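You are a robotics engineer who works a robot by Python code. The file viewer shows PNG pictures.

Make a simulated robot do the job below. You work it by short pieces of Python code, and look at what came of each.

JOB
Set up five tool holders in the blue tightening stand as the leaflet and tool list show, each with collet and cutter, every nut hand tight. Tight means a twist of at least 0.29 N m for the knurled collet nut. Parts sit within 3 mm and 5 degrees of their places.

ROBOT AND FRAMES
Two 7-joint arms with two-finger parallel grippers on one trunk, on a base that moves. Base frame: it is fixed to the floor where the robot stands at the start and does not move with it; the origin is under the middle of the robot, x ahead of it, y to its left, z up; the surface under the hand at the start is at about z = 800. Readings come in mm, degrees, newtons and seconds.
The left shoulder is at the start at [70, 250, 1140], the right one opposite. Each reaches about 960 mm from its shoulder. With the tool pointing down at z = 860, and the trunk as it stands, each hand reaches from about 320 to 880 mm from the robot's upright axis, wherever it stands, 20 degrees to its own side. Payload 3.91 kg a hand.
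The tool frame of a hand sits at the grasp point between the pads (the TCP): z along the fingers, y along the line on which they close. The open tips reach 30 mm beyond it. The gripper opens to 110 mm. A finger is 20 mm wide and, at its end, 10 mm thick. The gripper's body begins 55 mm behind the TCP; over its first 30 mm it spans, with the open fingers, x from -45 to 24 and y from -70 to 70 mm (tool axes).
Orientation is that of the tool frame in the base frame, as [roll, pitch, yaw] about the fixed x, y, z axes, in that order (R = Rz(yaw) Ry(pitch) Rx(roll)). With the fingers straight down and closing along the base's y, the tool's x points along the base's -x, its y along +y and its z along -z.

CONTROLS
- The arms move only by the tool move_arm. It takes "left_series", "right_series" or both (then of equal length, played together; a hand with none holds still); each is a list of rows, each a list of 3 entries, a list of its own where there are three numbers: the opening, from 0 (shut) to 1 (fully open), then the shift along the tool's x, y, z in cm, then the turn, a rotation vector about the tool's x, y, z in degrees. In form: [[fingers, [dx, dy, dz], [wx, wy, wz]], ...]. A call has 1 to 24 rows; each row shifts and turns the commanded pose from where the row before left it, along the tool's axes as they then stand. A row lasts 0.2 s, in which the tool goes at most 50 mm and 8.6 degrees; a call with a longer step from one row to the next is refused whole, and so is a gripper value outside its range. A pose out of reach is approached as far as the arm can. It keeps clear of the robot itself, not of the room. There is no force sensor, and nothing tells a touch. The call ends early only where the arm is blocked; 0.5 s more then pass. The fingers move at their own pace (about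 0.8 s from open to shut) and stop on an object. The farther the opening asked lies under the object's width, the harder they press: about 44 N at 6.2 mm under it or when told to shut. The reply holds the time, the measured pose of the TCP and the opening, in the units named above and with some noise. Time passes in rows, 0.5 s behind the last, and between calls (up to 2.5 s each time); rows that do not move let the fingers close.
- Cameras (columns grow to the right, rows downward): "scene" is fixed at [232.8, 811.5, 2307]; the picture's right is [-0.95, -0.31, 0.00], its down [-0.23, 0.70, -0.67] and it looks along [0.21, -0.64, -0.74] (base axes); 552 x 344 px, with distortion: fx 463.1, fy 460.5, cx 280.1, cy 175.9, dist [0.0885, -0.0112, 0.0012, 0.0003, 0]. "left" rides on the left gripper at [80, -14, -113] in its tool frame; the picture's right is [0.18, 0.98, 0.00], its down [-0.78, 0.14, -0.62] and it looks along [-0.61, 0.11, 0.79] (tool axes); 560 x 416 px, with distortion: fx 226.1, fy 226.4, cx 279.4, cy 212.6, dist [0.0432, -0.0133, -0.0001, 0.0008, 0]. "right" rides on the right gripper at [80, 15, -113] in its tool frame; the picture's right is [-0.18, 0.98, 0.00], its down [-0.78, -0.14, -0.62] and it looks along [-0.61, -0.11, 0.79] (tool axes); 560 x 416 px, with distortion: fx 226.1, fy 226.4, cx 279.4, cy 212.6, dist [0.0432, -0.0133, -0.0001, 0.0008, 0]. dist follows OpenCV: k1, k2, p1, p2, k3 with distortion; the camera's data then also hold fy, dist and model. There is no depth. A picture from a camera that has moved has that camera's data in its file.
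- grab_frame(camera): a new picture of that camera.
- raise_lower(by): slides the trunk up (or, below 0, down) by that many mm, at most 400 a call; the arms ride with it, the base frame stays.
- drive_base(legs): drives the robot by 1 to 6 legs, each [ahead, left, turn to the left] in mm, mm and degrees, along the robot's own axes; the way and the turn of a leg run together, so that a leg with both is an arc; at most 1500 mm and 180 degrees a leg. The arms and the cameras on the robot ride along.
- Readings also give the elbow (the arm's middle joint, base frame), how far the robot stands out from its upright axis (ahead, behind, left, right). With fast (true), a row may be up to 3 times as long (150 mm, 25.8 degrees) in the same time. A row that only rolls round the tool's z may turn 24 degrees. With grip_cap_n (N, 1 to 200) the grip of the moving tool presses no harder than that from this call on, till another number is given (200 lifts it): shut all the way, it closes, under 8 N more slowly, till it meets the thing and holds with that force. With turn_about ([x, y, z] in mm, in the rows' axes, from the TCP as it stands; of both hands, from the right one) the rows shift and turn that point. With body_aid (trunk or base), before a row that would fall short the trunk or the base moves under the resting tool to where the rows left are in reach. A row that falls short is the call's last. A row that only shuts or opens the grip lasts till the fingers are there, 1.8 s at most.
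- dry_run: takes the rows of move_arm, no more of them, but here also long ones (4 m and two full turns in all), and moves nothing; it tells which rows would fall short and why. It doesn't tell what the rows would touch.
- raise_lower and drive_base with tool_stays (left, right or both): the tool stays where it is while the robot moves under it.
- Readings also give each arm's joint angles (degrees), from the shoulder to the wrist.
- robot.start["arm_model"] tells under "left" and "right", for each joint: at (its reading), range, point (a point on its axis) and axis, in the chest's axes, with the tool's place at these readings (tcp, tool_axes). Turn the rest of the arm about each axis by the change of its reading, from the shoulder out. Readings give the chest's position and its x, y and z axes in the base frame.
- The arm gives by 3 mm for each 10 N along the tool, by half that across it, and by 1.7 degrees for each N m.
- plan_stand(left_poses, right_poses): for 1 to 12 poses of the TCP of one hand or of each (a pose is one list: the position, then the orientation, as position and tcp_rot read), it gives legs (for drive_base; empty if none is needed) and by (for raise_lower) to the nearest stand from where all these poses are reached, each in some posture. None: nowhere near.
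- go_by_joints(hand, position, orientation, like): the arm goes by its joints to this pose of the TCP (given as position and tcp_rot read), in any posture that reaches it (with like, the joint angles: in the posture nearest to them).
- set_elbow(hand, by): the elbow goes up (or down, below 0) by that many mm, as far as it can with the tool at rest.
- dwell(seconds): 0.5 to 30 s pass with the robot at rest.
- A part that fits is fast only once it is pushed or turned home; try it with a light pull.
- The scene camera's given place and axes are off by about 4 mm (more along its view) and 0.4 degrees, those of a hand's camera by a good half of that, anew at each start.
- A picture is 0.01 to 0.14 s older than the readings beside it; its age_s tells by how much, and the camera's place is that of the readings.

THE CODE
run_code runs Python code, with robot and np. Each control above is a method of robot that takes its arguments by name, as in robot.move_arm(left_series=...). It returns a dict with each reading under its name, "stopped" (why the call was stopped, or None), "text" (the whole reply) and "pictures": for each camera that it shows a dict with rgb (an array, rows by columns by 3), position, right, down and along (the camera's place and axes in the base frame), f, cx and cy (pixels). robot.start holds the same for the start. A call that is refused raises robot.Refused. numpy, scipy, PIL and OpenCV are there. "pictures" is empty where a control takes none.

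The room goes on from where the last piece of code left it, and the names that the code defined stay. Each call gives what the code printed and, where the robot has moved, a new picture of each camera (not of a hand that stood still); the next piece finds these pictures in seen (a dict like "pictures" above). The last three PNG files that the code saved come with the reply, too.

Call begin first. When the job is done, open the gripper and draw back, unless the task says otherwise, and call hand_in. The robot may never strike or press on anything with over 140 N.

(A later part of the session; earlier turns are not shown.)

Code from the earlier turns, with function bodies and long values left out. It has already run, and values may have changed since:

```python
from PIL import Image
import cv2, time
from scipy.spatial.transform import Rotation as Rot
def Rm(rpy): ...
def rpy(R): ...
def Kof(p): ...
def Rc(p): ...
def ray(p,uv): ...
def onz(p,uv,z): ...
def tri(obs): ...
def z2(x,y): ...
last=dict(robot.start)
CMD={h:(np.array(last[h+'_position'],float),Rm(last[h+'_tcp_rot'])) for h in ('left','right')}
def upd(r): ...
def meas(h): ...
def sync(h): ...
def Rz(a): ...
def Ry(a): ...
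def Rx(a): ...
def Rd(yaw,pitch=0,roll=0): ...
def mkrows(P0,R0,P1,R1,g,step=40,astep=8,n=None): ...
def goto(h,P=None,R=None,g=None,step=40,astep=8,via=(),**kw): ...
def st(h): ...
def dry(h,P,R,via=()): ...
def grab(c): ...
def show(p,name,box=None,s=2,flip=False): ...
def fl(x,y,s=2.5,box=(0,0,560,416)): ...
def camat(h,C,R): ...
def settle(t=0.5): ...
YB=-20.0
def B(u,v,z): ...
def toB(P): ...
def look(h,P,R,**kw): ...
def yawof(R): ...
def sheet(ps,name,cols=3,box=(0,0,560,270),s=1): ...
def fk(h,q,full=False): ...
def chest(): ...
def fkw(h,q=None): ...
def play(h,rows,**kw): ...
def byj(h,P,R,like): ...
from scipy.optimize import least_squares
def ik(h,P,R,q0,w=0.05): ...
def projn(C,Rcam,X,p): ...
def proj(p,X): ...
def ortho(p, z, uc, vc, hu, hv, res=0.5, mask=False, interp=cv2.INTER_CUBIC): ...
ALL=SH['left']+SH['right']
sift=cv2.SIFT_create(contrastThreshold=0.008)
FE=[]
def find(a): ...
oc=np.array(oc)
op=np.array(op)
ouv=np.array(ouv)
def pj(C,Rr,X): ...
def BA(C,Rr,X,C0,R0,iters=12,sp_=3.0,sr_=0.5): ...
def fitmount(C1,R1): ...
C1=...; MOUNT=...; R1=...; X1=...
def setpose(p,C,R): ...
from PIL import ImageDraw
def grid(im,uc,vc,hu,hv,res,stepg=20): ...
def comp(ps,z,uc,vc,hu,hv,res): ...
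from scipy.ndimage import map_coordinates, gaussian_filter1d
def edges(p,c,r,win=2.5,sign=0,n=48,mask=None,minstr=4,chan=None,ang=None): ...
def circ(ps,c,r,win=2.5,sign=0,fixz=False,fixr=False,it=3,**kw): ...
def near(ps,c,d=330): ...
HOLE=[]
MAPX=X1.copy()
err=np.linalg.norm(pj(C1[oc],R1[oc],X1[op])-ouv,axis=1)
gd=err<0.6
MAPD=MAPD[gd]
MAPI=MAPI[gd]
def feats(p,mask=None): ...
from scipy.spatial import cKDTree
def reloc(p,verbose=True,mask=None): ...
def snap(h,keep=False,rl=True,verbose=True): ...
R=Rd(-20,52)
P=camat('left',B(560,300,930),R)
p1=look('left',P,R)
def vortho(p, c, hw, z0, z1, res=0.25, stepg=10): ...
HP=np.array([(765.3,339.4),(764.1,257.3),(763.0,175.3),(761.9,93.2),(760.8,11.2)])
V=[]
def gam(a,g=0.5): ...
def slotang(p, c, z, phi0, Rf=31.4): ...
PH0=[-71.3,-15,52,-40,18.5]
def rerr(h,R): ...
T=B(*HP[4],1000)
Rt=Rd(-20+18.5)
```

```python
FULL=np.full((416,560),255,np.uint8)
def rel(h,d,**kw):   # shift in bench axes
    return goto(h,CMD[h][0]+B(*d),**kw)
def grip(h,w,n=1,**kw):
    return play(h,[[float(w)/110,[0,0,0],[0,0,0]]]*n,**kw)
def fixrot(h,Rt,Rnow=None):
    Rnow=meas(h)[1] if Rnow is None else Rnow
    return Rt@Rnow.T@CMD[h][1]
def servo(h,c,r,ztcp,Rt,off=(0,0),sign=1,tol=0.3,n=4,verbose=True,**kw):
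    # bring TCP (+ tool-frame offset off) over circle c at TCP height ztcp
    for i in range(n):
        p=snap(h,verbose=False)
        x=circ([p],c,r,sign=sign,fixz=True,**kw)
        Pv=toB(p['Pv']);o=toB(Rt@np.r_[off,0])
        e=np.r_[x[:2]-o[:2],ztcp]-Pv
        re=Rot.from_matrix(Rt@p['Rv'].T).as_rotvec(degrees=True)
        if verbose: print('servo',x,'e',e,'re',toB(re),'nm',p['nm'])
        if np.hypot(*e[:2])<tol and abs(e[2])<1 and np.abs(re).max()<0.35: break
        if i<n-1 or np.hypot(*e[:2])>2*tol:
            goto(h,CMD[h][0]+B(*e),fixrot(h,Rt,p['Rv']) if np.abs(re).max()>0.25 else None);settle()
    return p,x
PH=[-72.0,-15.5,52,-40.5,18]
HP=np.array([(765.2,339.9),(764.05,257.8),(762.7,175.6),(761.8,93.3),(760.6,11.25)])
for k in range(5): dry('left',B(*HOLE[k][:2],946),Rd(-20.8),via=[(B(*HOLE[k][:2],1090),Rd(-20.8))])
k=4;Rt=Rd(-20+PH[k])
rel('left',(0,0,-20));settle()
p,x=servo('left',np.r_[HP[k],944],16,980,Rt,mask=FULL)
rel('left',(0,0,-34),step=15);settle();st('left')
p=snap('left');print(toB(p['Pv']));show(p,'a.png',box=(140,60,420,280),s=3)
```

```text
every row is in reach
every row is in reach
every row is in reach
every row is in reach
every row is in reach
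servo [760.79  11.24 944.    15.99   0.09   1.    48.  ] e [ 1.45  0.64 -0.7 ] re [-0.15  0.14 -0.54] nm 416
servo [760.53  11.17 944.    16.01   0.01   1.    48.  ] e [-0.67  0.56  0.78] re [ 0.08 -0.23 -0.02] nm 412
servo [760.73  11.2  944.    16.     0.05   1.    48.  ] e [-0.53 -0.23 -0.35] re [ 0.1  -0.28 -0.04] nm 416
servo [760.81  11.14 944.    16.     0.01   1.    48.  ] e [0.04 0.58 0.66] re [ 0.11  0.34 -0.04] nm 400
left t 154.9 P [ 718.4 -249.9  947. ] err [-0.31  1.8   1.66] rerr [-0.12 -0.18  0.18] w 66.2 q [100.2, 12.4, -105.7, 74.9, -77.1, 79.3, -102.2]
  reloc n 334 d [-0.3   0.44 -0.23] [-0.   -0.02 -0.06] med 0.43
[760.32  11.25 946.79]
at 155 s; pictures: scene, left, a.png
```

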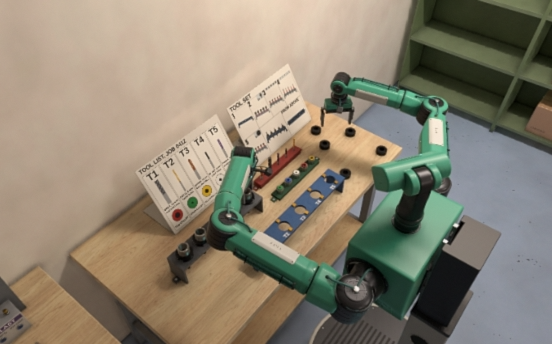

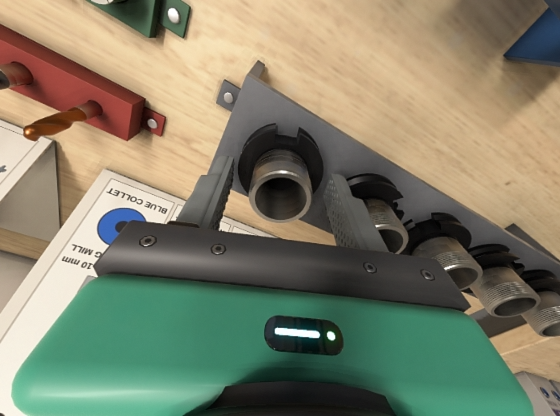

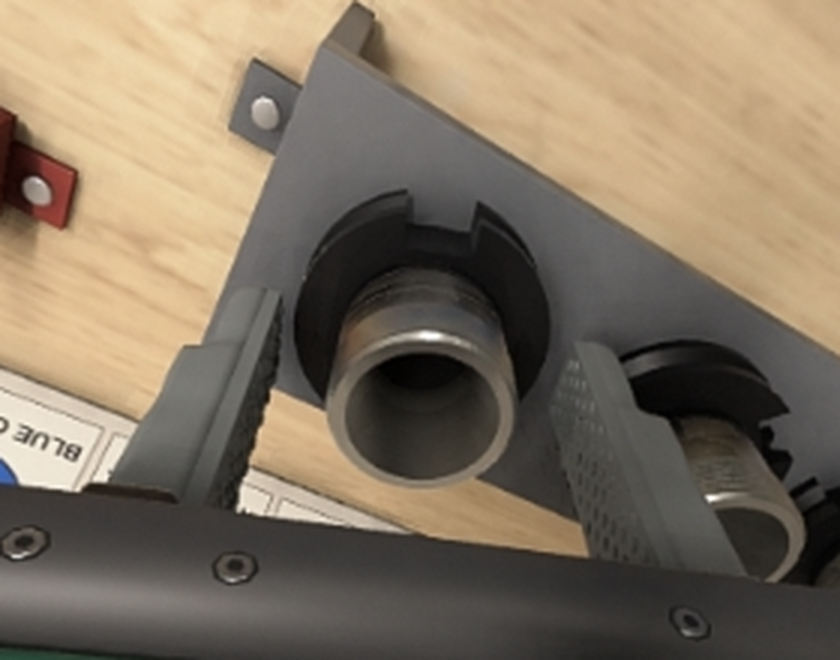

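```python
def inhand(p):
    q=dict(p);R=Rd(YB);h=p['h'];setpose(q,R@MOUNT[h][0],R@MOUNT[h][1]);return q
def holder_inhand(p,name=None,ztop=-2.5):
    q=inhand(p)
    a=circ([q],[0,0,ztop],16,sign=1,fixr=True,mask=FULL,ang=np.arange(0,360,7.5))
    b=circ([q],[a[0],a[1],a[2]-34],31.42,sign=1,fixz=True,fixr=True,mask=FULL,ang=np.r_[115:160:3,200:245:3],minstr=2)
    print(' mouth',a,' flange',b)
    if name: Image.fromarray(grid(gam(ortho(q,a[2]-34,0,0,45,45,0.125)),0,0,45,45,0.125,10)).save(name)
    return q,a,b
grip('left',0);print(last['left_grip_width'])
p=snap('left');holder_inhand(p)
rel('left',(0,0,30),step=10);rel('left',(0,0,120),step=25);settle();st('left')
p=snap('left');q,a,b=holder_inhand(p,'a.png')
```

```text
39.5
  reloc n 332 d [-0.2   0.37 -0.3 ] [-0.01 -0.05 -0.04] med 0.4
 mouth [ 0.16  0.38 -3.66 16.    0.1   1.   46.  ]  flange [ -0.27   0.45 -37.66  31.42   0.05   1.    26.  ]
left t 159.8 P [ 717.9 -247.6 1096.2] err [-0.81  4.1   0.86] rerr [ 0.09 -0.09 -0.01] w 39.5 q [110.7, 11.7, -100.3, 70.4, -69.3, 91.1, -105.0]
  reloc n 587 d [ 0.62 -0.74  0.01] [-0.05 -0.01  0.14] med 0.33
 mouth [ 0.08  0.32 -4.1  16.    0.09  1.   48.  ]  flange [ -0.18   0.29 -38.1   31.42   0.09   1.    27.  ]
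at 160 s; pictures: scene, left, a.png
```

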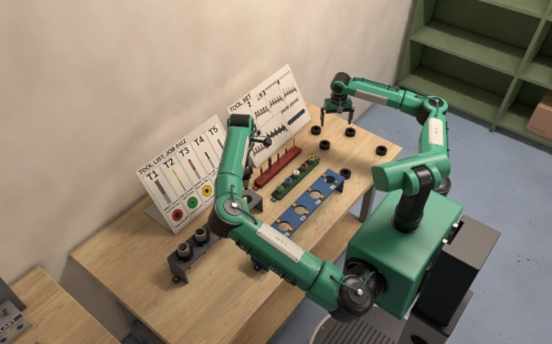

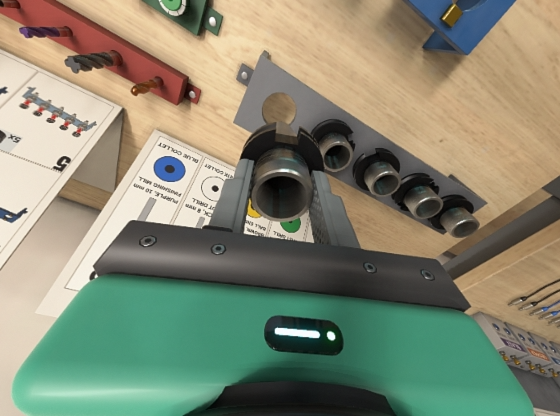

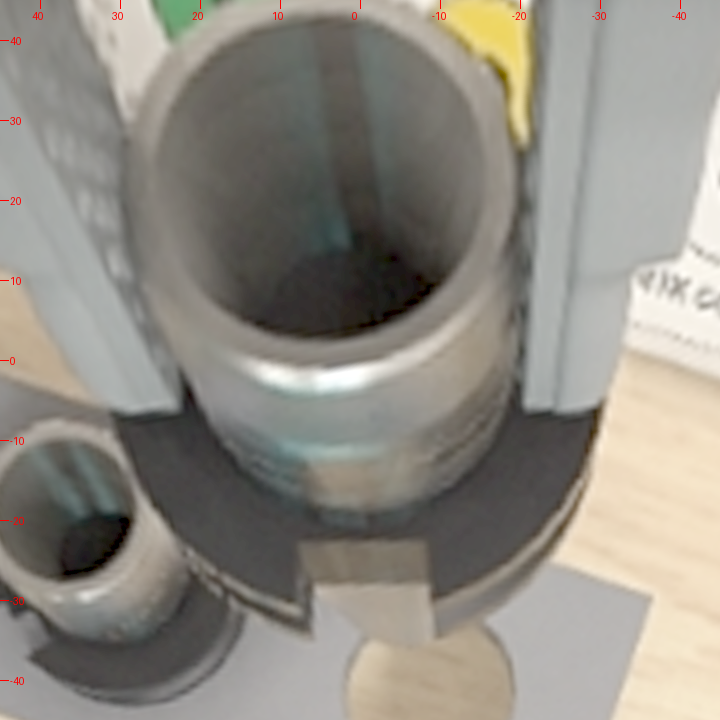

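```python
a1=grid(gam(ortho(q,a[2]-34,-27,0,15,15,0.05)),-27,0,15,15,0.05,2)
a2=grid(gam(ortho(q,a[2]-50,-27,0,15,15,0.05)),-27,0,15,15,0.05,2)
a3=grid(gam(ortho(ALL[21],894,531,-277.6,15,15,0.05)),531,-277.6,15,15,0.05,2)
Image.fromarray(np.hstack([a1,a2,a3])).save('a.png')
ps=[ALL[21],ALL[3],ALL[26],ALL[29]]
Image.fromarray(np.hstack([vortho(ALL[26],(534,-178),20,880,915,0.08,5),vortho(ALL[10],(595,-77),20,880,915,0.08,5),vortho(ALL[7],(596,22),20,880,915,0.08,5)])).save('b.png')
```

```text
at 160 s; pictures: a.png, b.png
```

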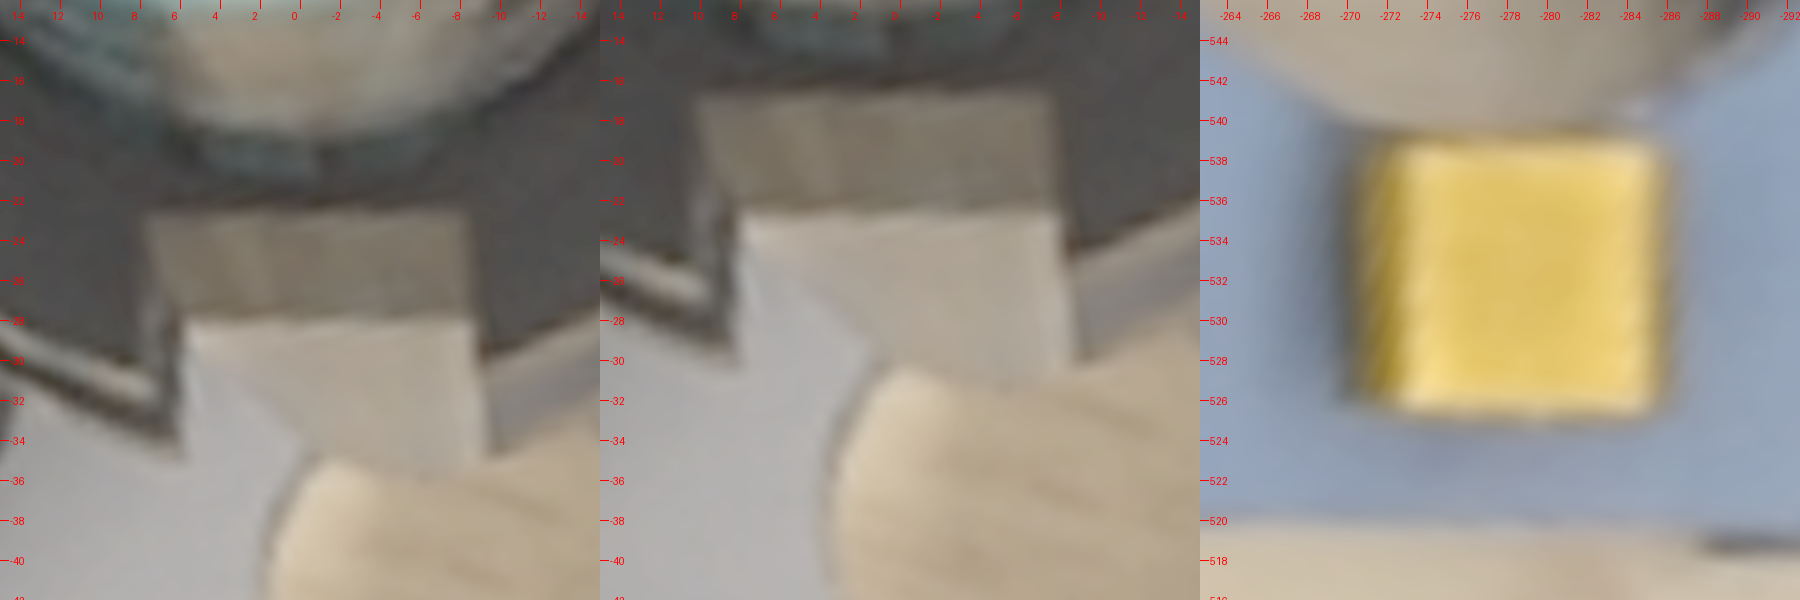

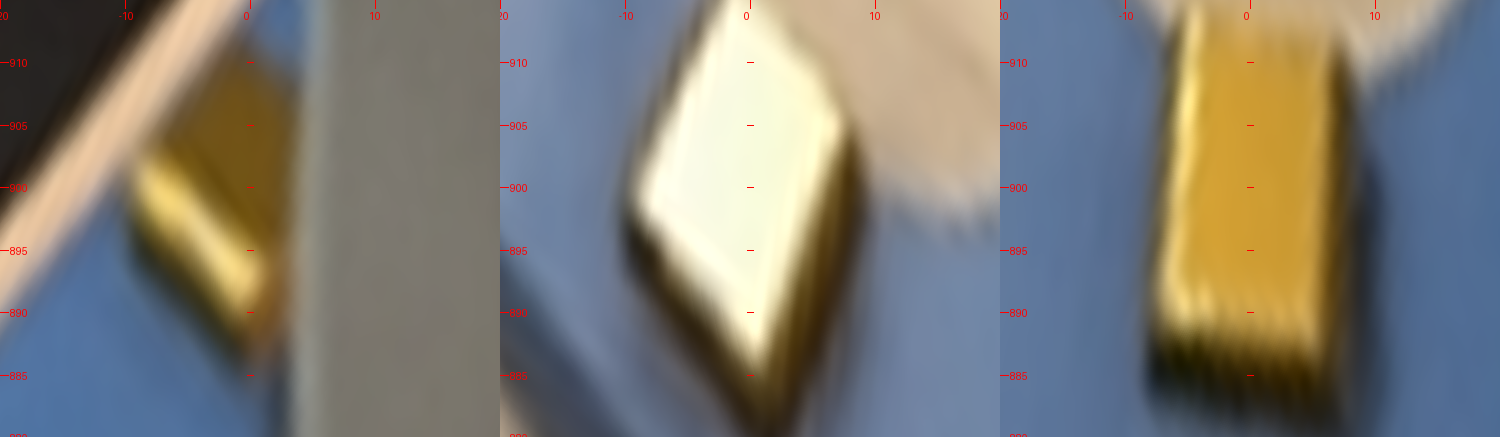

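```python
def vservo(h,T,Rt,tol=0.45,n=3,ztol=1.2,verbose=True):
    # bring the TCP to bench point T using the camera's own localisation
    for i in range(n+1):
        p=snap(h,verbose=False);e=np.array(T)-toB(p['Pv'])
        re=Rot.from_matrix(Rt@p['Rv'].T).as_rotvec(degrees=True)
        if verbose: print('vservo e',e,'re',toB(re),'nm',p['nm'],'read',np.array(T)-toB(p['P']))
        if i==n or (np.hypot(*e[:2])<tol and abs(e[2])<ztol and np.abs(re).max()<0.4): break
        goto(h,CMD[h][0]+B(*e),fixrot(h,Rt,p['Rv']) if np.abs(re).max()>0.3 else None);settle()
    return p
YS=-20.78
def over(k,z,off=(0,0)): return np.r_[HOLE[k][:2]-off,z]
Rt=Rd(YS-1.8);off=np.array([-0.1,0.3])
goto('left',B(*over(4,1096,off)),Rt,step=30)
goto('left',B(*over(4,1050,off)),Rt,step=20);settle()
p=vservo('left',over(4,1050,off),Rt,tol=0.8)
rel('left',(0,0,-70),step=15);settle()
p=vservo('left',over(4,980,off),Rt)
rel('left',(0,0,-20),step=8);settle()
p=snap('left');print(toB(p['Pv']),over(4,960,off));q,a,b=holder_inhand(p)
Image.fromarray(grid(gam(ortho(p,900,*HOLE[4][:2],45,45,0.125)),*HOLE[4][:2],45,45,0.125,10)).save('a.png')
```

```text
vservo e [ 0.67 -1.6  -1.85] re [-0.14  0.03 -0.22] nm 294 read [ 0.92 -2.04 -1.8 ]
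vservo e [ 0.61 -0.33 -0.18] re [-0.15  0.03 -0.22] nm 279 read [-0.11 -0.39 -0.1 ]
vservo e [-1.42 -0.49 -0.71] re [-0.15  0.05 -0.22] nm 207 read [-0.95 -0.7  -0.3 ]
vservo e [ 0.74 -0.34  0.08] re [-0.15  0.03 -0.22] nm 209 read [ 0.84 -1.53 -0.2 ]
vservo e [-0.49  0.45  0.47] re [-0.15  0.05 -0.21] nm 204 read [-0.69  0.04 -1.  ]
vservo e [-0.05 -0.63  1.18] re [-0.16  0.05 -0.22] nm 209 read [ 0.31 -1.52  1.4 ]
  reloc n 167 d [-0.04 -0.78 -0.17] [-0.05  0.05  0.12] med 0.38
[ 560.38 -277.7   958.45] [ 561.68 -277.88  960.  ]
 mouth [-0.12  0.27 -5.18 16.    0.01  1.   48.  ]  flange [ -0.28   0.34 -39.18  31.42   0.09   1.    26.  ]
at 173 s; pictures: scene, left, a.png
```

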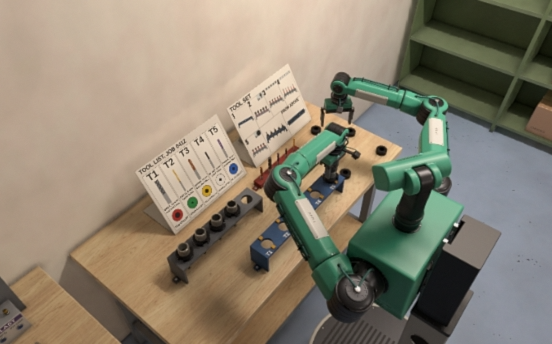

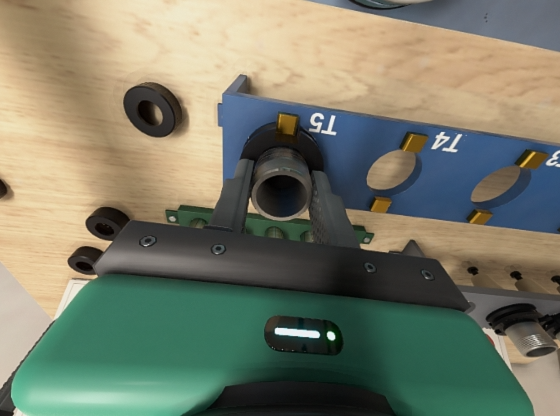

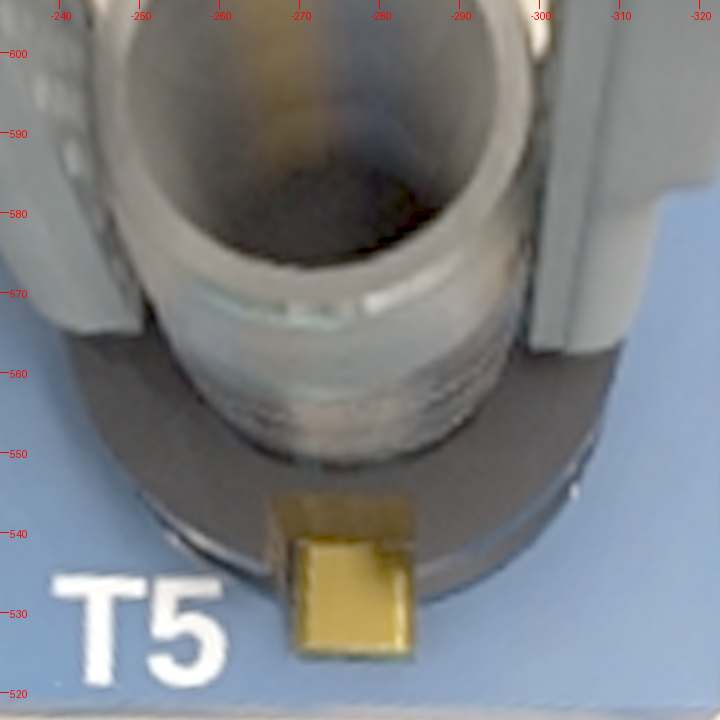

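```python
rel('left',(0.8,0,-10),step=4);settle()
p=snap('left');print(toB(p['Pv']));q,a,b=holder_inhand(p)
print('mouth world',circ([p],np.r_[HOLE[4][:2],944],16,sign=1,fixr=True,mask=FULL))
```

```text
reloc n 158 d [ 0.8  -0.35 -0.76] [-0.03 -0.03  0.01] med 0.38
[ 561.67 -277.29  955.57]
 mouth [ 0.03  0.31 -5.4  16.    0.05  1.   48.  ]  flange [ -0.29   0.34 -39.4   31.42   0.1    1.    26.  ]
mouth world [ 558.08 -278.15  952.41   16.      0.36    1.     24.  ]
at 174 s; pictures: scene, left
```

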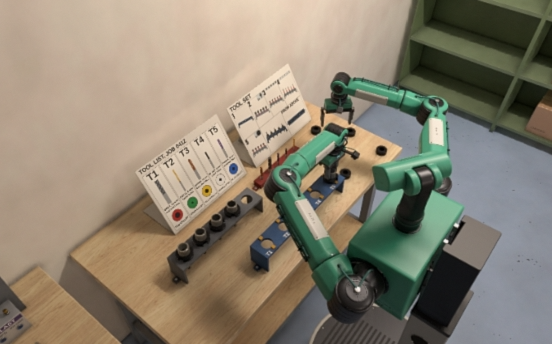

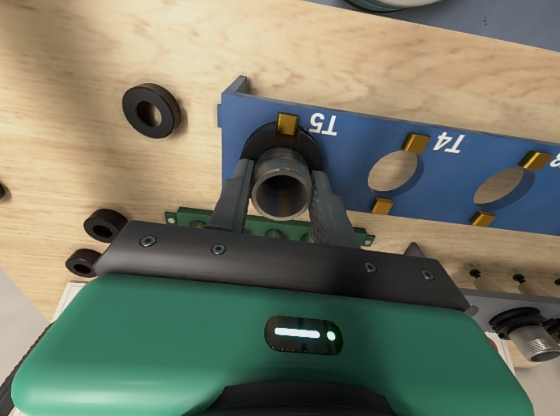

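```python
st('left')
c=HOLE[4]
Image.fromarray(np.hstack([grid(gam(ortho(p,z,c[0]-27,c[1],15,15,0.05)),c[0]-27,c[1],15,15,0.05,2) for z in (916.2,900.2,894)])).save('a.png')
print(yawof(p['Rv']),yawof(p['R']))
```

```text
left t 174.3 P [ 432.3 -452.   956.3] err [-0.07  3.2   8.31] rerr [0.23 0.55 0.18] w 39.5 q [102.5, -21.3, -102.0, 69.1, -72.5, 79.0, -95.2]
-22.39481768845689 -22.400000000000016
at 174 s; pictures: a.png
```

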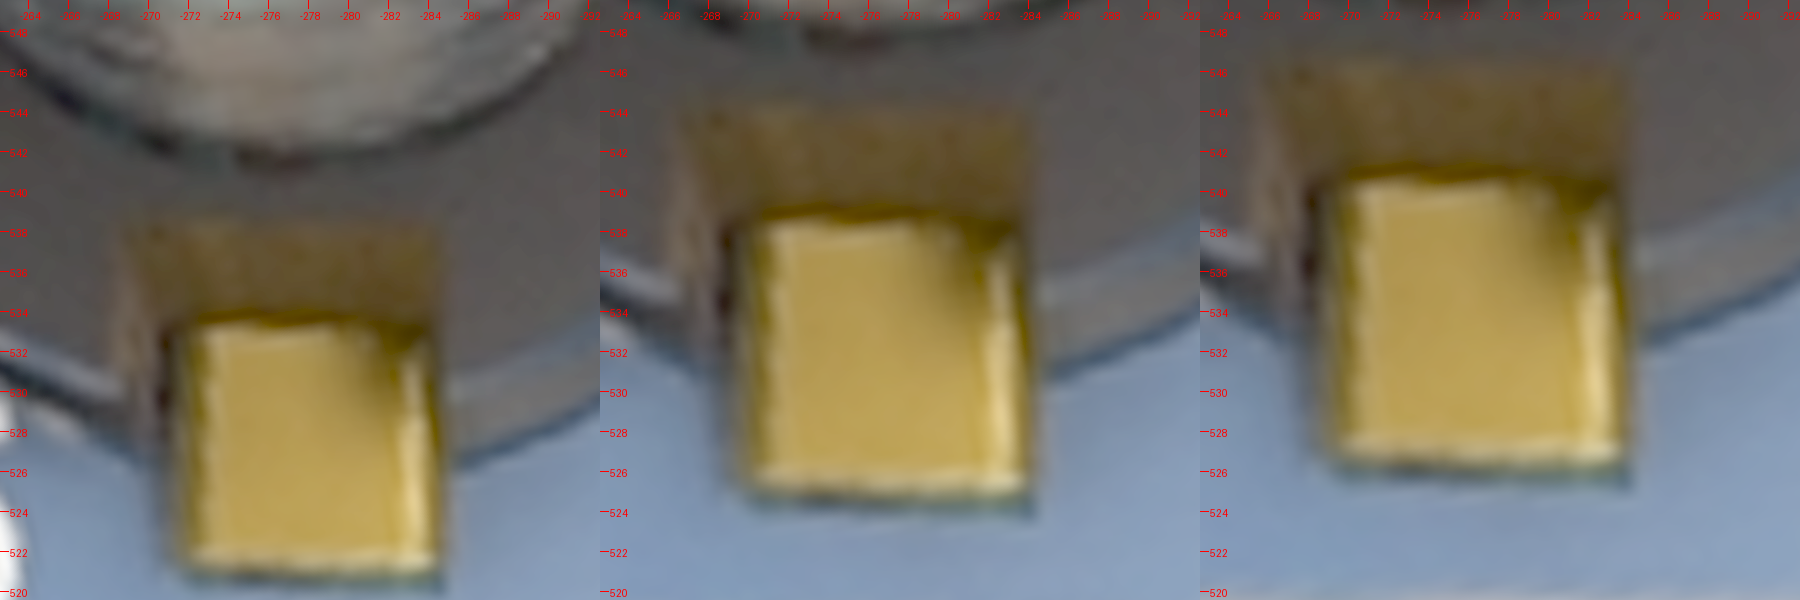

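```python
rel('left',(0,0,4),step=4);st('left')
rel('left',(1.0,-0.5,0));settle();st('left')
p=snap('left');print(toB(p['Pv']));q,a,b=holder_inhand(p)
```

```text
left t 174.9 P [ 432.1 -453.3  956.5] err [-0.27  1.9   4.51] rerr [ 0.32 -0.02  0.28] w 39.5 q [102.8, -21.4, -102.0, 69.2, -72.7, 79.1, -95.0]
left t 175.7 P [ 432.  -453.2  956.5] err [-1.14  2.82  4.51] rerr [ 0.18 -0.08  0.28] w 39.5 q [102.8, -21.4, -102.1, 69.3, -72.8, 79.0, -94.8]
  reloc n 167 d [ 0.61  0.07 -0.57] [-0.02  0.09 -0.09] med 0.37
[ 561.4  -278.21  955.79]
 mouth [ 0.04  0.31 -5.45 16.    0.08  1.   48.  ]  flange [ -1.19  -0.89 -39.45  31.42   0.23   1.    22.  ]
at 176 s; pictures: scene
```

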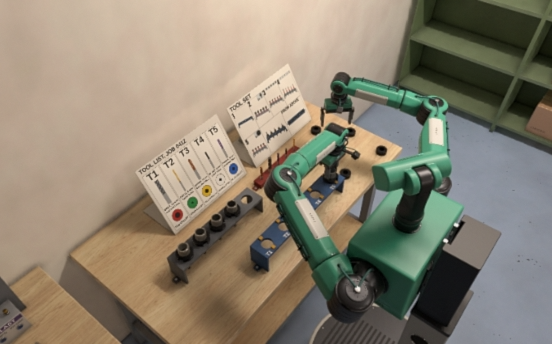

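```python
def hstate(k,name=None):
    p=snap('left',verbose=False);q=inhand(p)
    a=circ([q],[0,0.3,-5],16,sign=1,fixr=True,mask=FULL,ang=np.arange(0,360,7.5))
    m=toB(p['Pv']+p['Rv']@np.array([-a[0],a[1],-a[2]]))
    fb=toB(p['Pv']+p['Rv']@np.array([-a[0]+0.3,a[1],-a[2]+50]))
    print('mouth',m,'flange bottom - hole',fb-HOLE[k],'inhand',a[:3],'press',(meas('left')[0]-CMD['left'][0])[2].round(1),'yaw',round(yawof(p['Rv']),2))
    c=HOLE[k]
    if name: Image.fromarray(np.hstack([grid(gam(ortho(p,z,c[0]-27,c[1],15,15,0.06)),c[0]-27,c[1],15,15,0.06,2) for z in (fb[2]+16,900)])).save(name)
    return p,fb-HOLE[k]
rel('left',(-0.6,0,5.5),step=4);settle()
p,d=hstate(4,'a.png')
```

```text
mouth [ 562.16 -278.45  953.17] flange bottom - hole [ 0.34 -0.72  9.33] inhand [ 0.02  0.31 -5.4 ] press 0.0 yaw -22.36
at 177 s; pictures: scene, a.png
```

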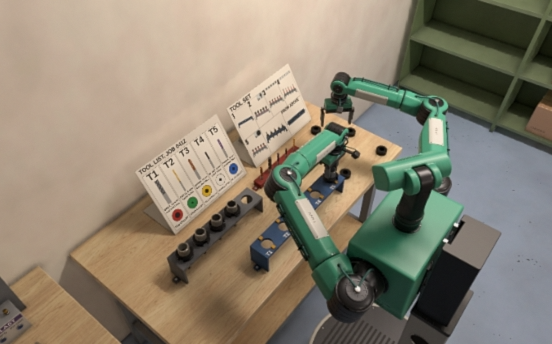

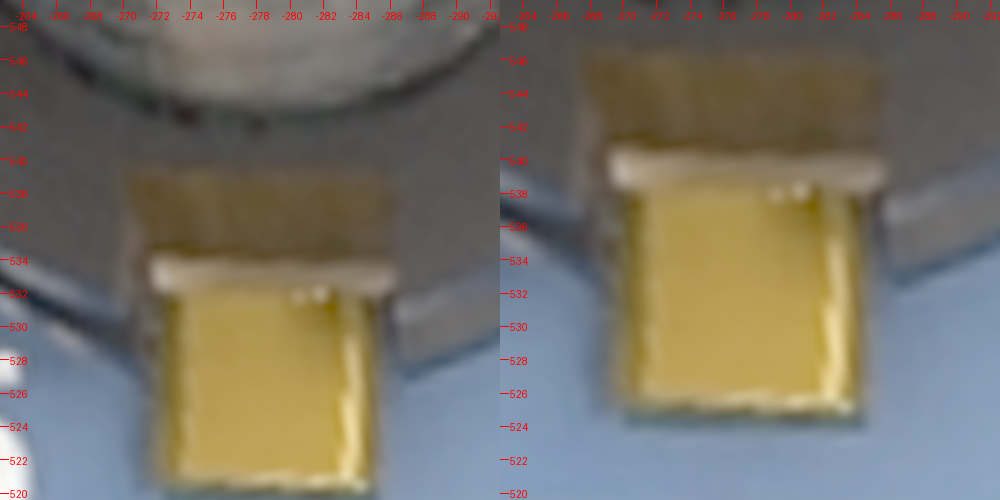

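```python
rel('left',(-0.2,0.7,0));settle()
p,d=hstate(4)
rel('left',(-d[0]*.7,-d[1]*.7,-6),step=2);settle()
p,d=hstate(4,'a.png')
```

```text
mouth [ 562.23 -278.44  953.07] flange bottom - hole [ 0.39 -0.71  9.22] inhand [ 0.02  0.32 -5.42] press -0.1 yaw -22.36
mouth [ 561.8  -278.08  947.45] flange bottom - hole [-0.06 -0.34  3.61] inhand [ 0.05  0.32 -5.44] press 1.3 yaw -22.34
at 179 s; pictures: scene, left, a.png
```

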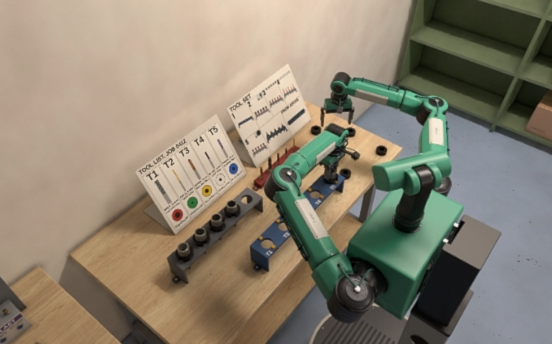

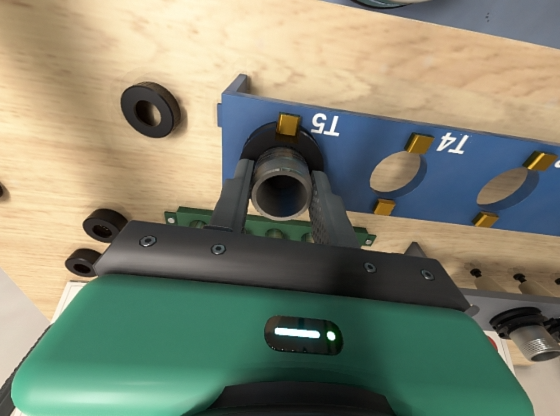

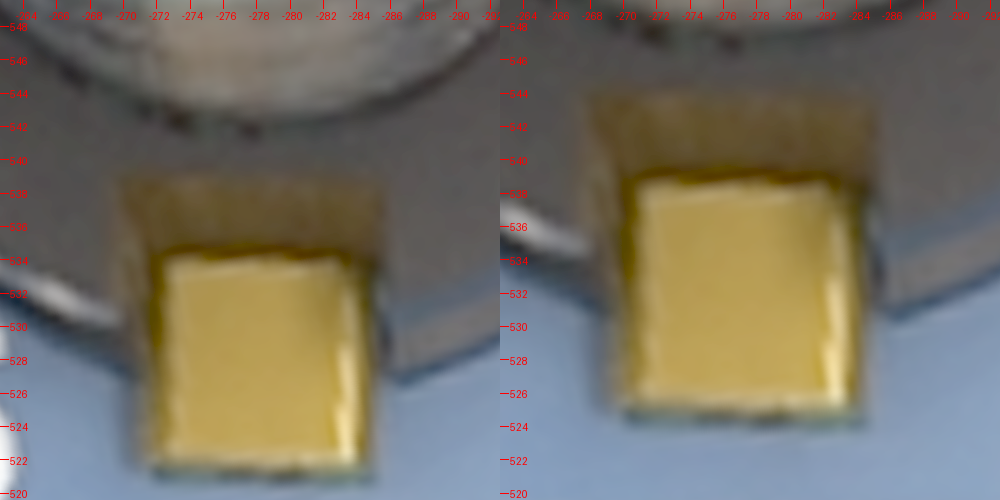

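```python
rel('left',(0,0,-5),step=2);settle()
p,d=hstate(4)
if d[2]<1:
    grip('left',66);rel('left',(0,0,45),step=20);settle()
    p=snap('left');print('mouth world',circ([p],np.r_[HOLE[4][:2],944],16,sign=1,fixr=True,mask=FULL))
```

```text
mouth [ 561.88 -277.52  943.73] flange bottom - hole [ 0.23  0.16 -0.11] inhand [ 0.07  0.32 -5.48] press 2.9 yaw -22.31
  reloc n 246 d [ 0.4   0.32 -0.76] [-0.06  0.01  0.05] med 0.32
mouth world [ 561.76 -277.33  943.28   16.      0.1     1.     48.  ]
at 183 s; pictures: scene, left
```

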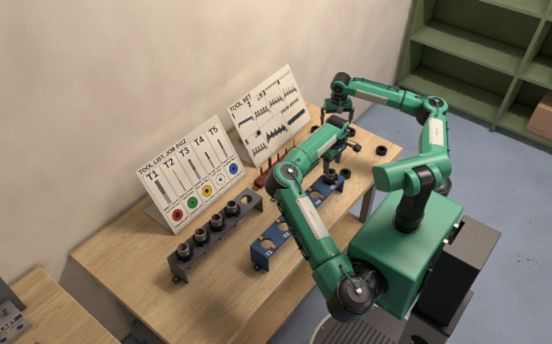

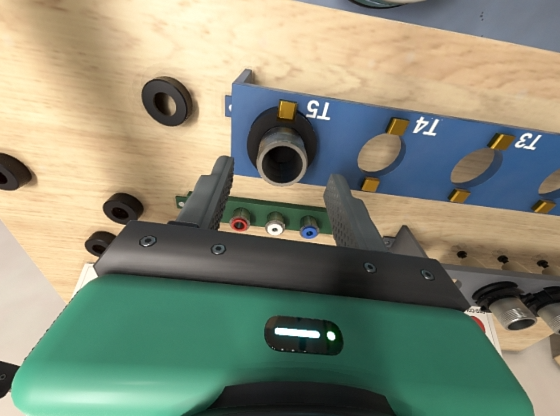

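```python
def ygoto(h,P,y1,y0=None,g=None,step=35,astep=8,**kw):
    # move with an explicit (unwrapped) yaw change y1-y0
    P0,R0=CMD[h];y0=YAW[h] if y0 is None else y0;n=int(abs(y1-y0)//80)+1;P=np.array(P,float)
    via=[(P0+(P-P0)*(i/n),Rd(y0+(y1-y0)*i/n)) for i in range(1,n)]
    r=goto(h,P,Rd(y1),g=g,step=step,astep=astep,via=via,**kw);YAW[h]=y1;return r
YAW={'left':-22.,'right':-65.}
def pick_holder(k,yaw):
    Rt=Rd(yaw)
    ygoto('left',B(*HP[k],1010),yaw,g=0.6);rel('left',(0,0,-30),step=20);settle()
    p,x=servo('left',np.r_[HP[k],944],16,980,Rt,mask=FULL,tol=0.6,n=3)
    rel('left',(0,0,-35),step=15);settle()
    p=snap('left');e=x[:2]-toB(p['Pv'])[:2];print('pre-grip',e,toB(p['Pv'])[2],last['left_joint angles'])
    assert np.abs(e).max()<2.5
    grip('left',0);print('w',last['left_grip_width'])
    goto('left',CMD['left'][0]+[0,0,140],via=[(CMD['left'][0]+[0,0,8],None),(CMD['left'][0]+[0,0,25],None)],step=25);settle()
    p=snap('left',rl=False);q,a,b=holder_inhand(p)
    Image.fromarray(np.hstack([grid(gam(ortho(q,a[2]-dz,-27,0,15,15,0.05)),-27,0,15,15,0.05,2) for dz in(34,50)])).save('a.png')
    return a,b
rel('left',(0,0,20))
a,b=pick_holder(3,-20+PH[3]+1)
```

```text
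servo [761.92  93.44 944.    15.95   0.02   1.    48.  ] e [-0.48 -1.   -0.41] re [ 0.22 -0.09  0.12] nm 391
servo [761.91  93.34 944.    15.96   0.01   1.    48.  ] e [-0.13 -0.15 -0.57] re [ 0.2  -0.09  0.12] nm 350
  reloc n 308 d [ 0.23  0.73 -1.41] [-0.03  0.01 -0.11] med 0.49
pre-grip [1.05 0.55] 945.7926856067068 [99.4, 22.6, -104.0, 80.8, -79.6, 81.0, -163.5]
w 39.4
 mouth [ 0.19  0.28 -2.73 16.    0.01  1.   48.  ]  flange [  0.2    0.28 -36.73  31.42   0.1    1.    25.  ]
at 196 s; pictures: scene, left, a.png
```

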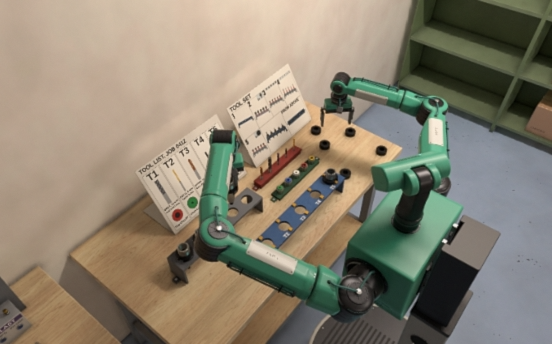

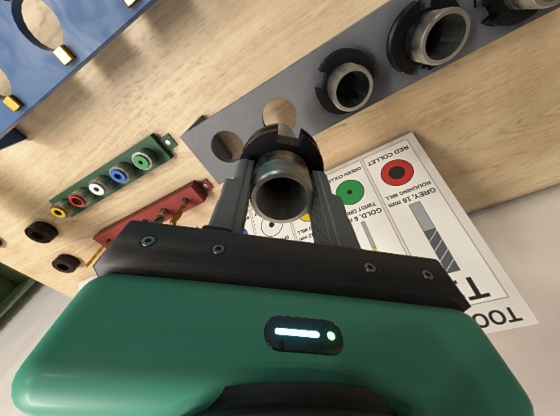

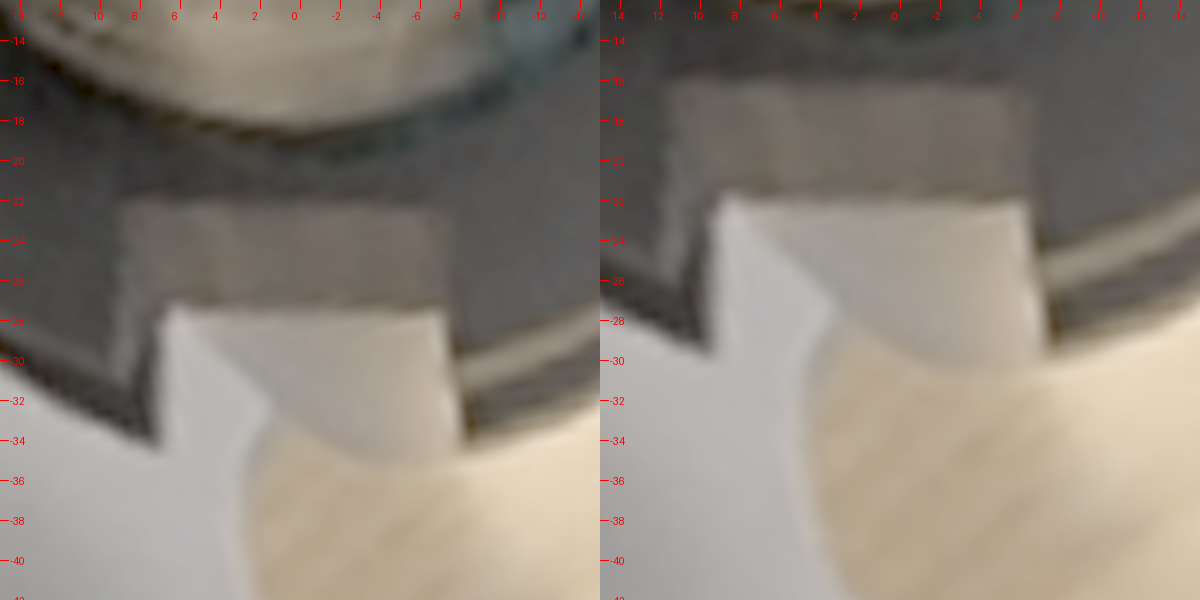

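```python
def hstate(k,name=None,zh=-4):
    p=snap('left',verbose=False);q=inhand(p)
    a=circ([q],[0.1,0.3,zh],16,sign=1,fixr=True,mask=FULL,ang=np.arange(0,360,7.5))
    m=toB(p['Pv']+p['Rv']@np.array([-a[0],a[1],-a[2]]))
    fb=toB(p['Pv']+p['Rv']@np.array([-a[0]+TILT,a[1],-a[2]+50]))
    print('flange bottom - hole',fb-HOLE[k],'inhand',a[:3],'press',(meas('left')[0]-CMD['left'][0])[2].round(1),'yaw',round(yawof(p['Rv']),2),'nm',p['nm'])
    c=HOLE[k]
    if name: Image.fromarray(np.hstack([grid(gam(ortho(p,z,c[0]-27,c[1],15,15,0.06)),c[0]-27,c[1],15,15,0.06,2) for z in (fb[2]+16,900)])).save(name)
    return p,fb-HOLE[k]
def place_holder(k,slot,a,b):
    global TILT
    TILT=float(np.clip((a[0]-b[0])*1.2,-.5,.5))
    y=YS-slot;Rt=Rd(y);off=np.array([a[0],a[1]])
    ygoto('left',B(*over(k,1090,off)),y,step=30)
    goto('left',B(*over(k,1045,off)),Rt,step=20);settle()
    p=vservo('left',over(k,1045,off),Rt,tol=2.5,ztol=3,n=1)
    rel('left',(0,0,-65),step=15);settle()
    p=vservo('left',over(k,980,off),Rt,tol=0.7,n=1)
    p,d=hstate(k);rel('left',(-d[0],-d[1],10-d[2]),step=8);settle()
    for t in range(5):
        p,d=hstate(k,'b.png')
        if np.hypot(*d[:2])>0.6:
            rel('left',(-d[0]*.8,-d[1]*.8,9-d[2]));settle();p,d=hstate(k,'b.png')
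        rel('left',(-d[0]*.6,-d[1]*.6,3.0-d[2]),step=2);settle();p,d=hstate(k,'b.png')
        if d[2]<5: break
        rel('left',(0,0,6),step=3);settle()
    else: return False
    rel('left',(0,0,-d[2]-1.5),step=2);settle();p,d=hstate(k)
    if d[2]>1: return False
    grip('left',66);rel('left',(0,0,50),step=20);settle()
    p=snap('left');print('mouth world',circ([p],np.r_[HOLE[k][:2],944],16,sign=1,fixr=True,mask=FULL));return True
print(place_holder(3,-1.3,a,b))
```

```text
vservo e [ 0.5  -0.55 -1.59] re [ 0.17  0.1  -0.03] nm 198 read [-0.11 -0.31 -1.4 ]
vservo e [ 0.24 -1.22 -0.47] re [ 0.07 -0.07 -0.08] nm 103 read [ 0.96 -2.37  0.1 ]
vservo e [ 0.24 -1.24 -0.41] re [ 0.02 -0.06 -0.08] nm 105 read [ 1.   -2.46  0.  ]
flange bottom - hole [-0.22  1.26 32.58] inhand [ 0.24  0.28 -3.98] press 0.5 yaw -19.4 nm 103
flange bottom - hole [0.69 0.13 9.62] inhand [ 0.22  0.3  -4.19] press 0.6 yaw -19.39 nm 77
flange bottom - hole [ 0.46 -0.84  9.16] inhand [ 0.16  0.29 -4.25] press 0.8 yaw -19.43 nm 76
flange bottom - hole [-0.74  0.09  3.11] inhand [ 0.17  0.28 -4.53] press 0.4 yaw -19.4 nm 77
flange bottom - hole [-0.39  0.33  0.29] inhand [ 0.22  0.29 -4.67] press 3.0 yaw -19.42 nm 58
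  reloc n 156 d [ 0.46 -0.97  0.3 ] [ 0.04 -0.06  0.08] med 0.43
mouth world [ 563.03 -177.02  943.5    16.      0.01    1.     48.  ]
True
at 211 s; pictures: scene, left, b.png
```

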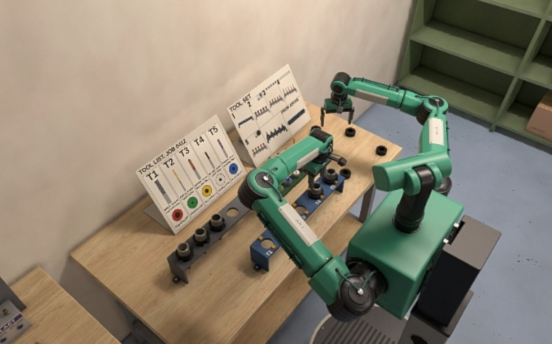

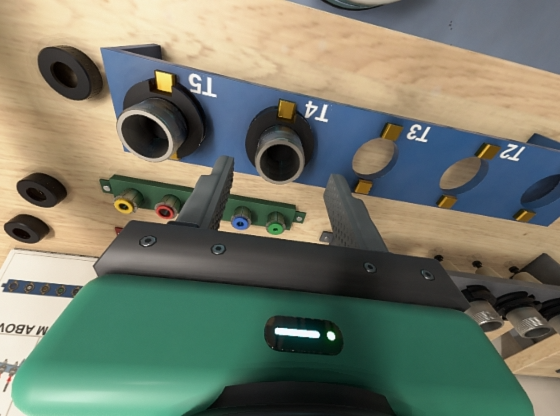

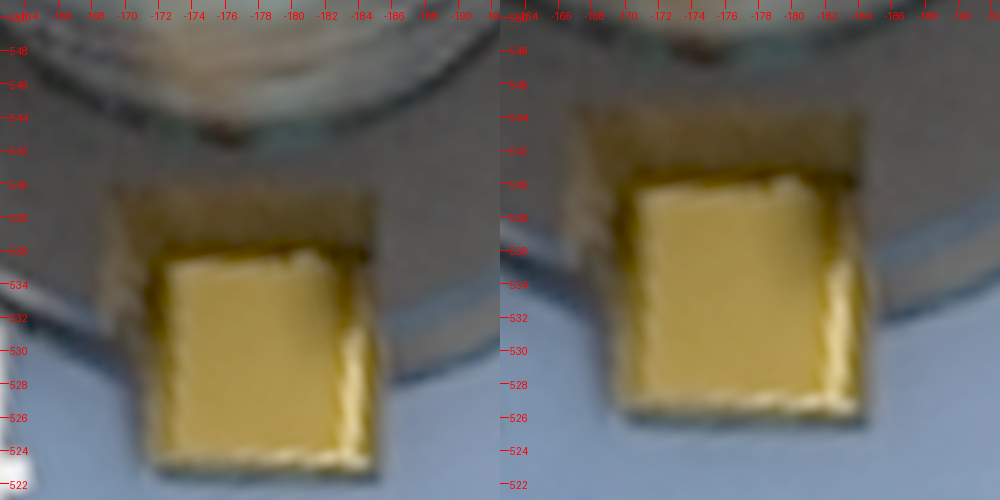

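```python
rel('left',(0,0,15))
a,b=pick_holder(2,-20+PH[2])
```

```text
servo [762.86 175.43 944.    15.95   0.03   1.    48.  ] e [ 0.48 -2.81 -2.36] re [-0.    0.06 -0.04] nm 410
servo [762.76 175.13 944.    15.97   0.01   1.    48.  ] e [ 0.01 -0.46 -0.14] re [-0.06  0.08 -0.01] nm 359
  reloc n 299 d [-0.77 -1.03 -0.52] [-0.03 -0.04 -0.07] med 0.38
pre-grip [ 0.24 -1.24] 944.1753621440953 [107.5, 29.3, -117.6, 84.3, -72.4, 73.3, -79.4]
w 40.5
 mouth [-0.49  0.33 -1.16 16.    0.09  1.   44.  ]  flange [ -0.61   0.23 -35.16  31.42   0.1    1.    27.  ]
at 222 s; pictures: scene, left, a.png
```

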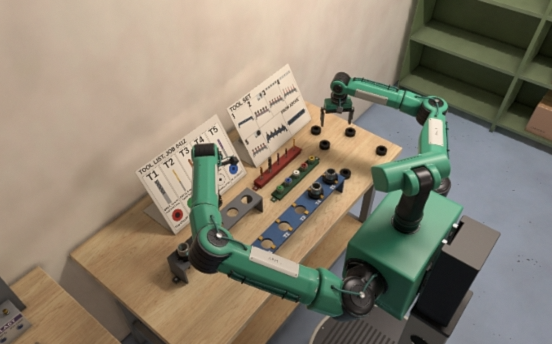

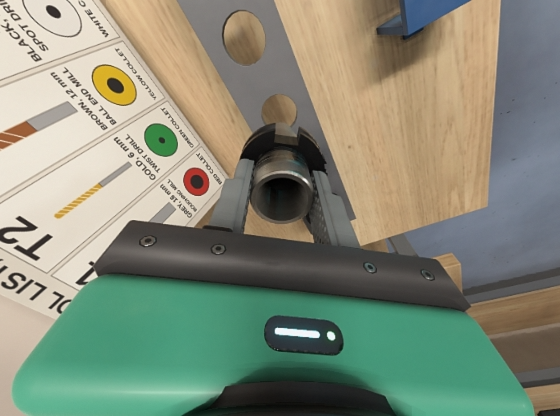

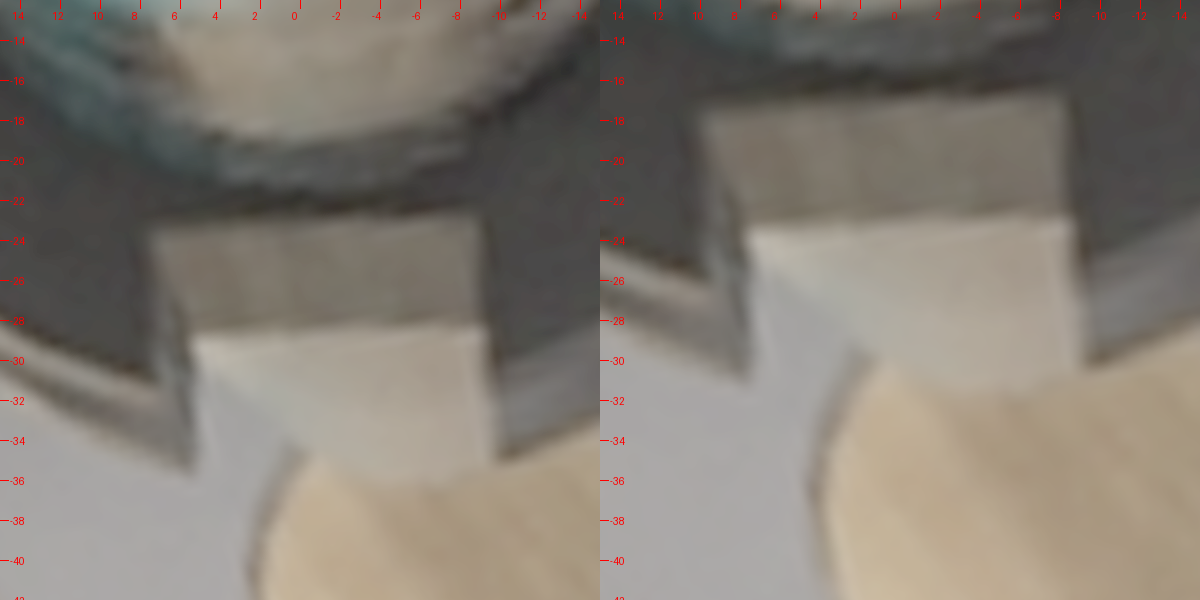

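```python
ok=place_holder(2,2.6,a,b);print(ok)
if ok:
    rel('left',(0,0,15));a,b=pick_holder(1,-20+PH[1]+1)
```

```text
vservo e [-0.24 -1.1  -1.96] re [-0.09 -0.04 -0.24] nm 266 read [-0.29 -0.85 -2.2 ]
vservo e [ 0.17 -0.47 -1.5 ] re [-0.06 -0.02 -0.24] nm 118 read [-0.55 -0.73 -0.5 ]
vservo e [-0.64 -0.87 -0.76] re [-0.08 -0.02 -0.25] nm 123 read [-0.92  0.3  -1.  ]
flange bottom - hole [ 0.49  0.98 35.1 ] inhand [-0.5   0.31 -2.05] press 2.5 yaw -23.14 nm 118
flange bottom - hole [ 0.25 -0.57  9.1 ] inhand [-0.51  0.29 -2.43] press 1.7 yaw -23.14 nm 76
flange bottom - hole [ 0.29 -0.02  8.46] inhand [-0.48  0.3  -2.77] press 1.4 yaw -23.13 nm 78
flange bottom - hole [-0.77 -0.15  3.35] inhand [-0.52  0.29 -2.95] press 2.0 yaw -23.14 nm 62
flange bottom - hole [-0.85  0.44  0.83] inhand [-0.7   0.27 -2.86] press 3.7 yaw -23.16 nm 54
  reloc n 206 d [-0.21  0.37  0.21] [-0.12 -0.01  0.16] med 0.32
mouth world [564.26 -76.98 943.55  16.     0.01   1.    48.  ]
True
servo [764.05 257.76 944.    15.98   0.09   1.    48.  ] e [-0.2  -2.23 -5.35] re [-0.14 -0.02 -0.17] nm 178
servo [764.1  257.84 944.    15.96   0.     1.    48.  ] e [0.42 0.21 0.63] re [-0.11 -0.02 -0.16] nm 172
  reloc n 122 d [-0.25  0.22  1.07] [-0.14 -0.02 -0.03] med 0.49
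pre-grip [0.48 0.25] 941.6039157011109 [103.5, 39.0, -111.3, 85.0, -78.5, 78.4, -151.7]
w 40.7
 mouth [-4.42 -0.95  5.57 16.    0.32  1.   30.  ]  flange [ -4.71  -2.33 -28.43  31.42   0.35   1.    23.  ]
at 248 s; pictures: scene, left, b.png, a.png
```

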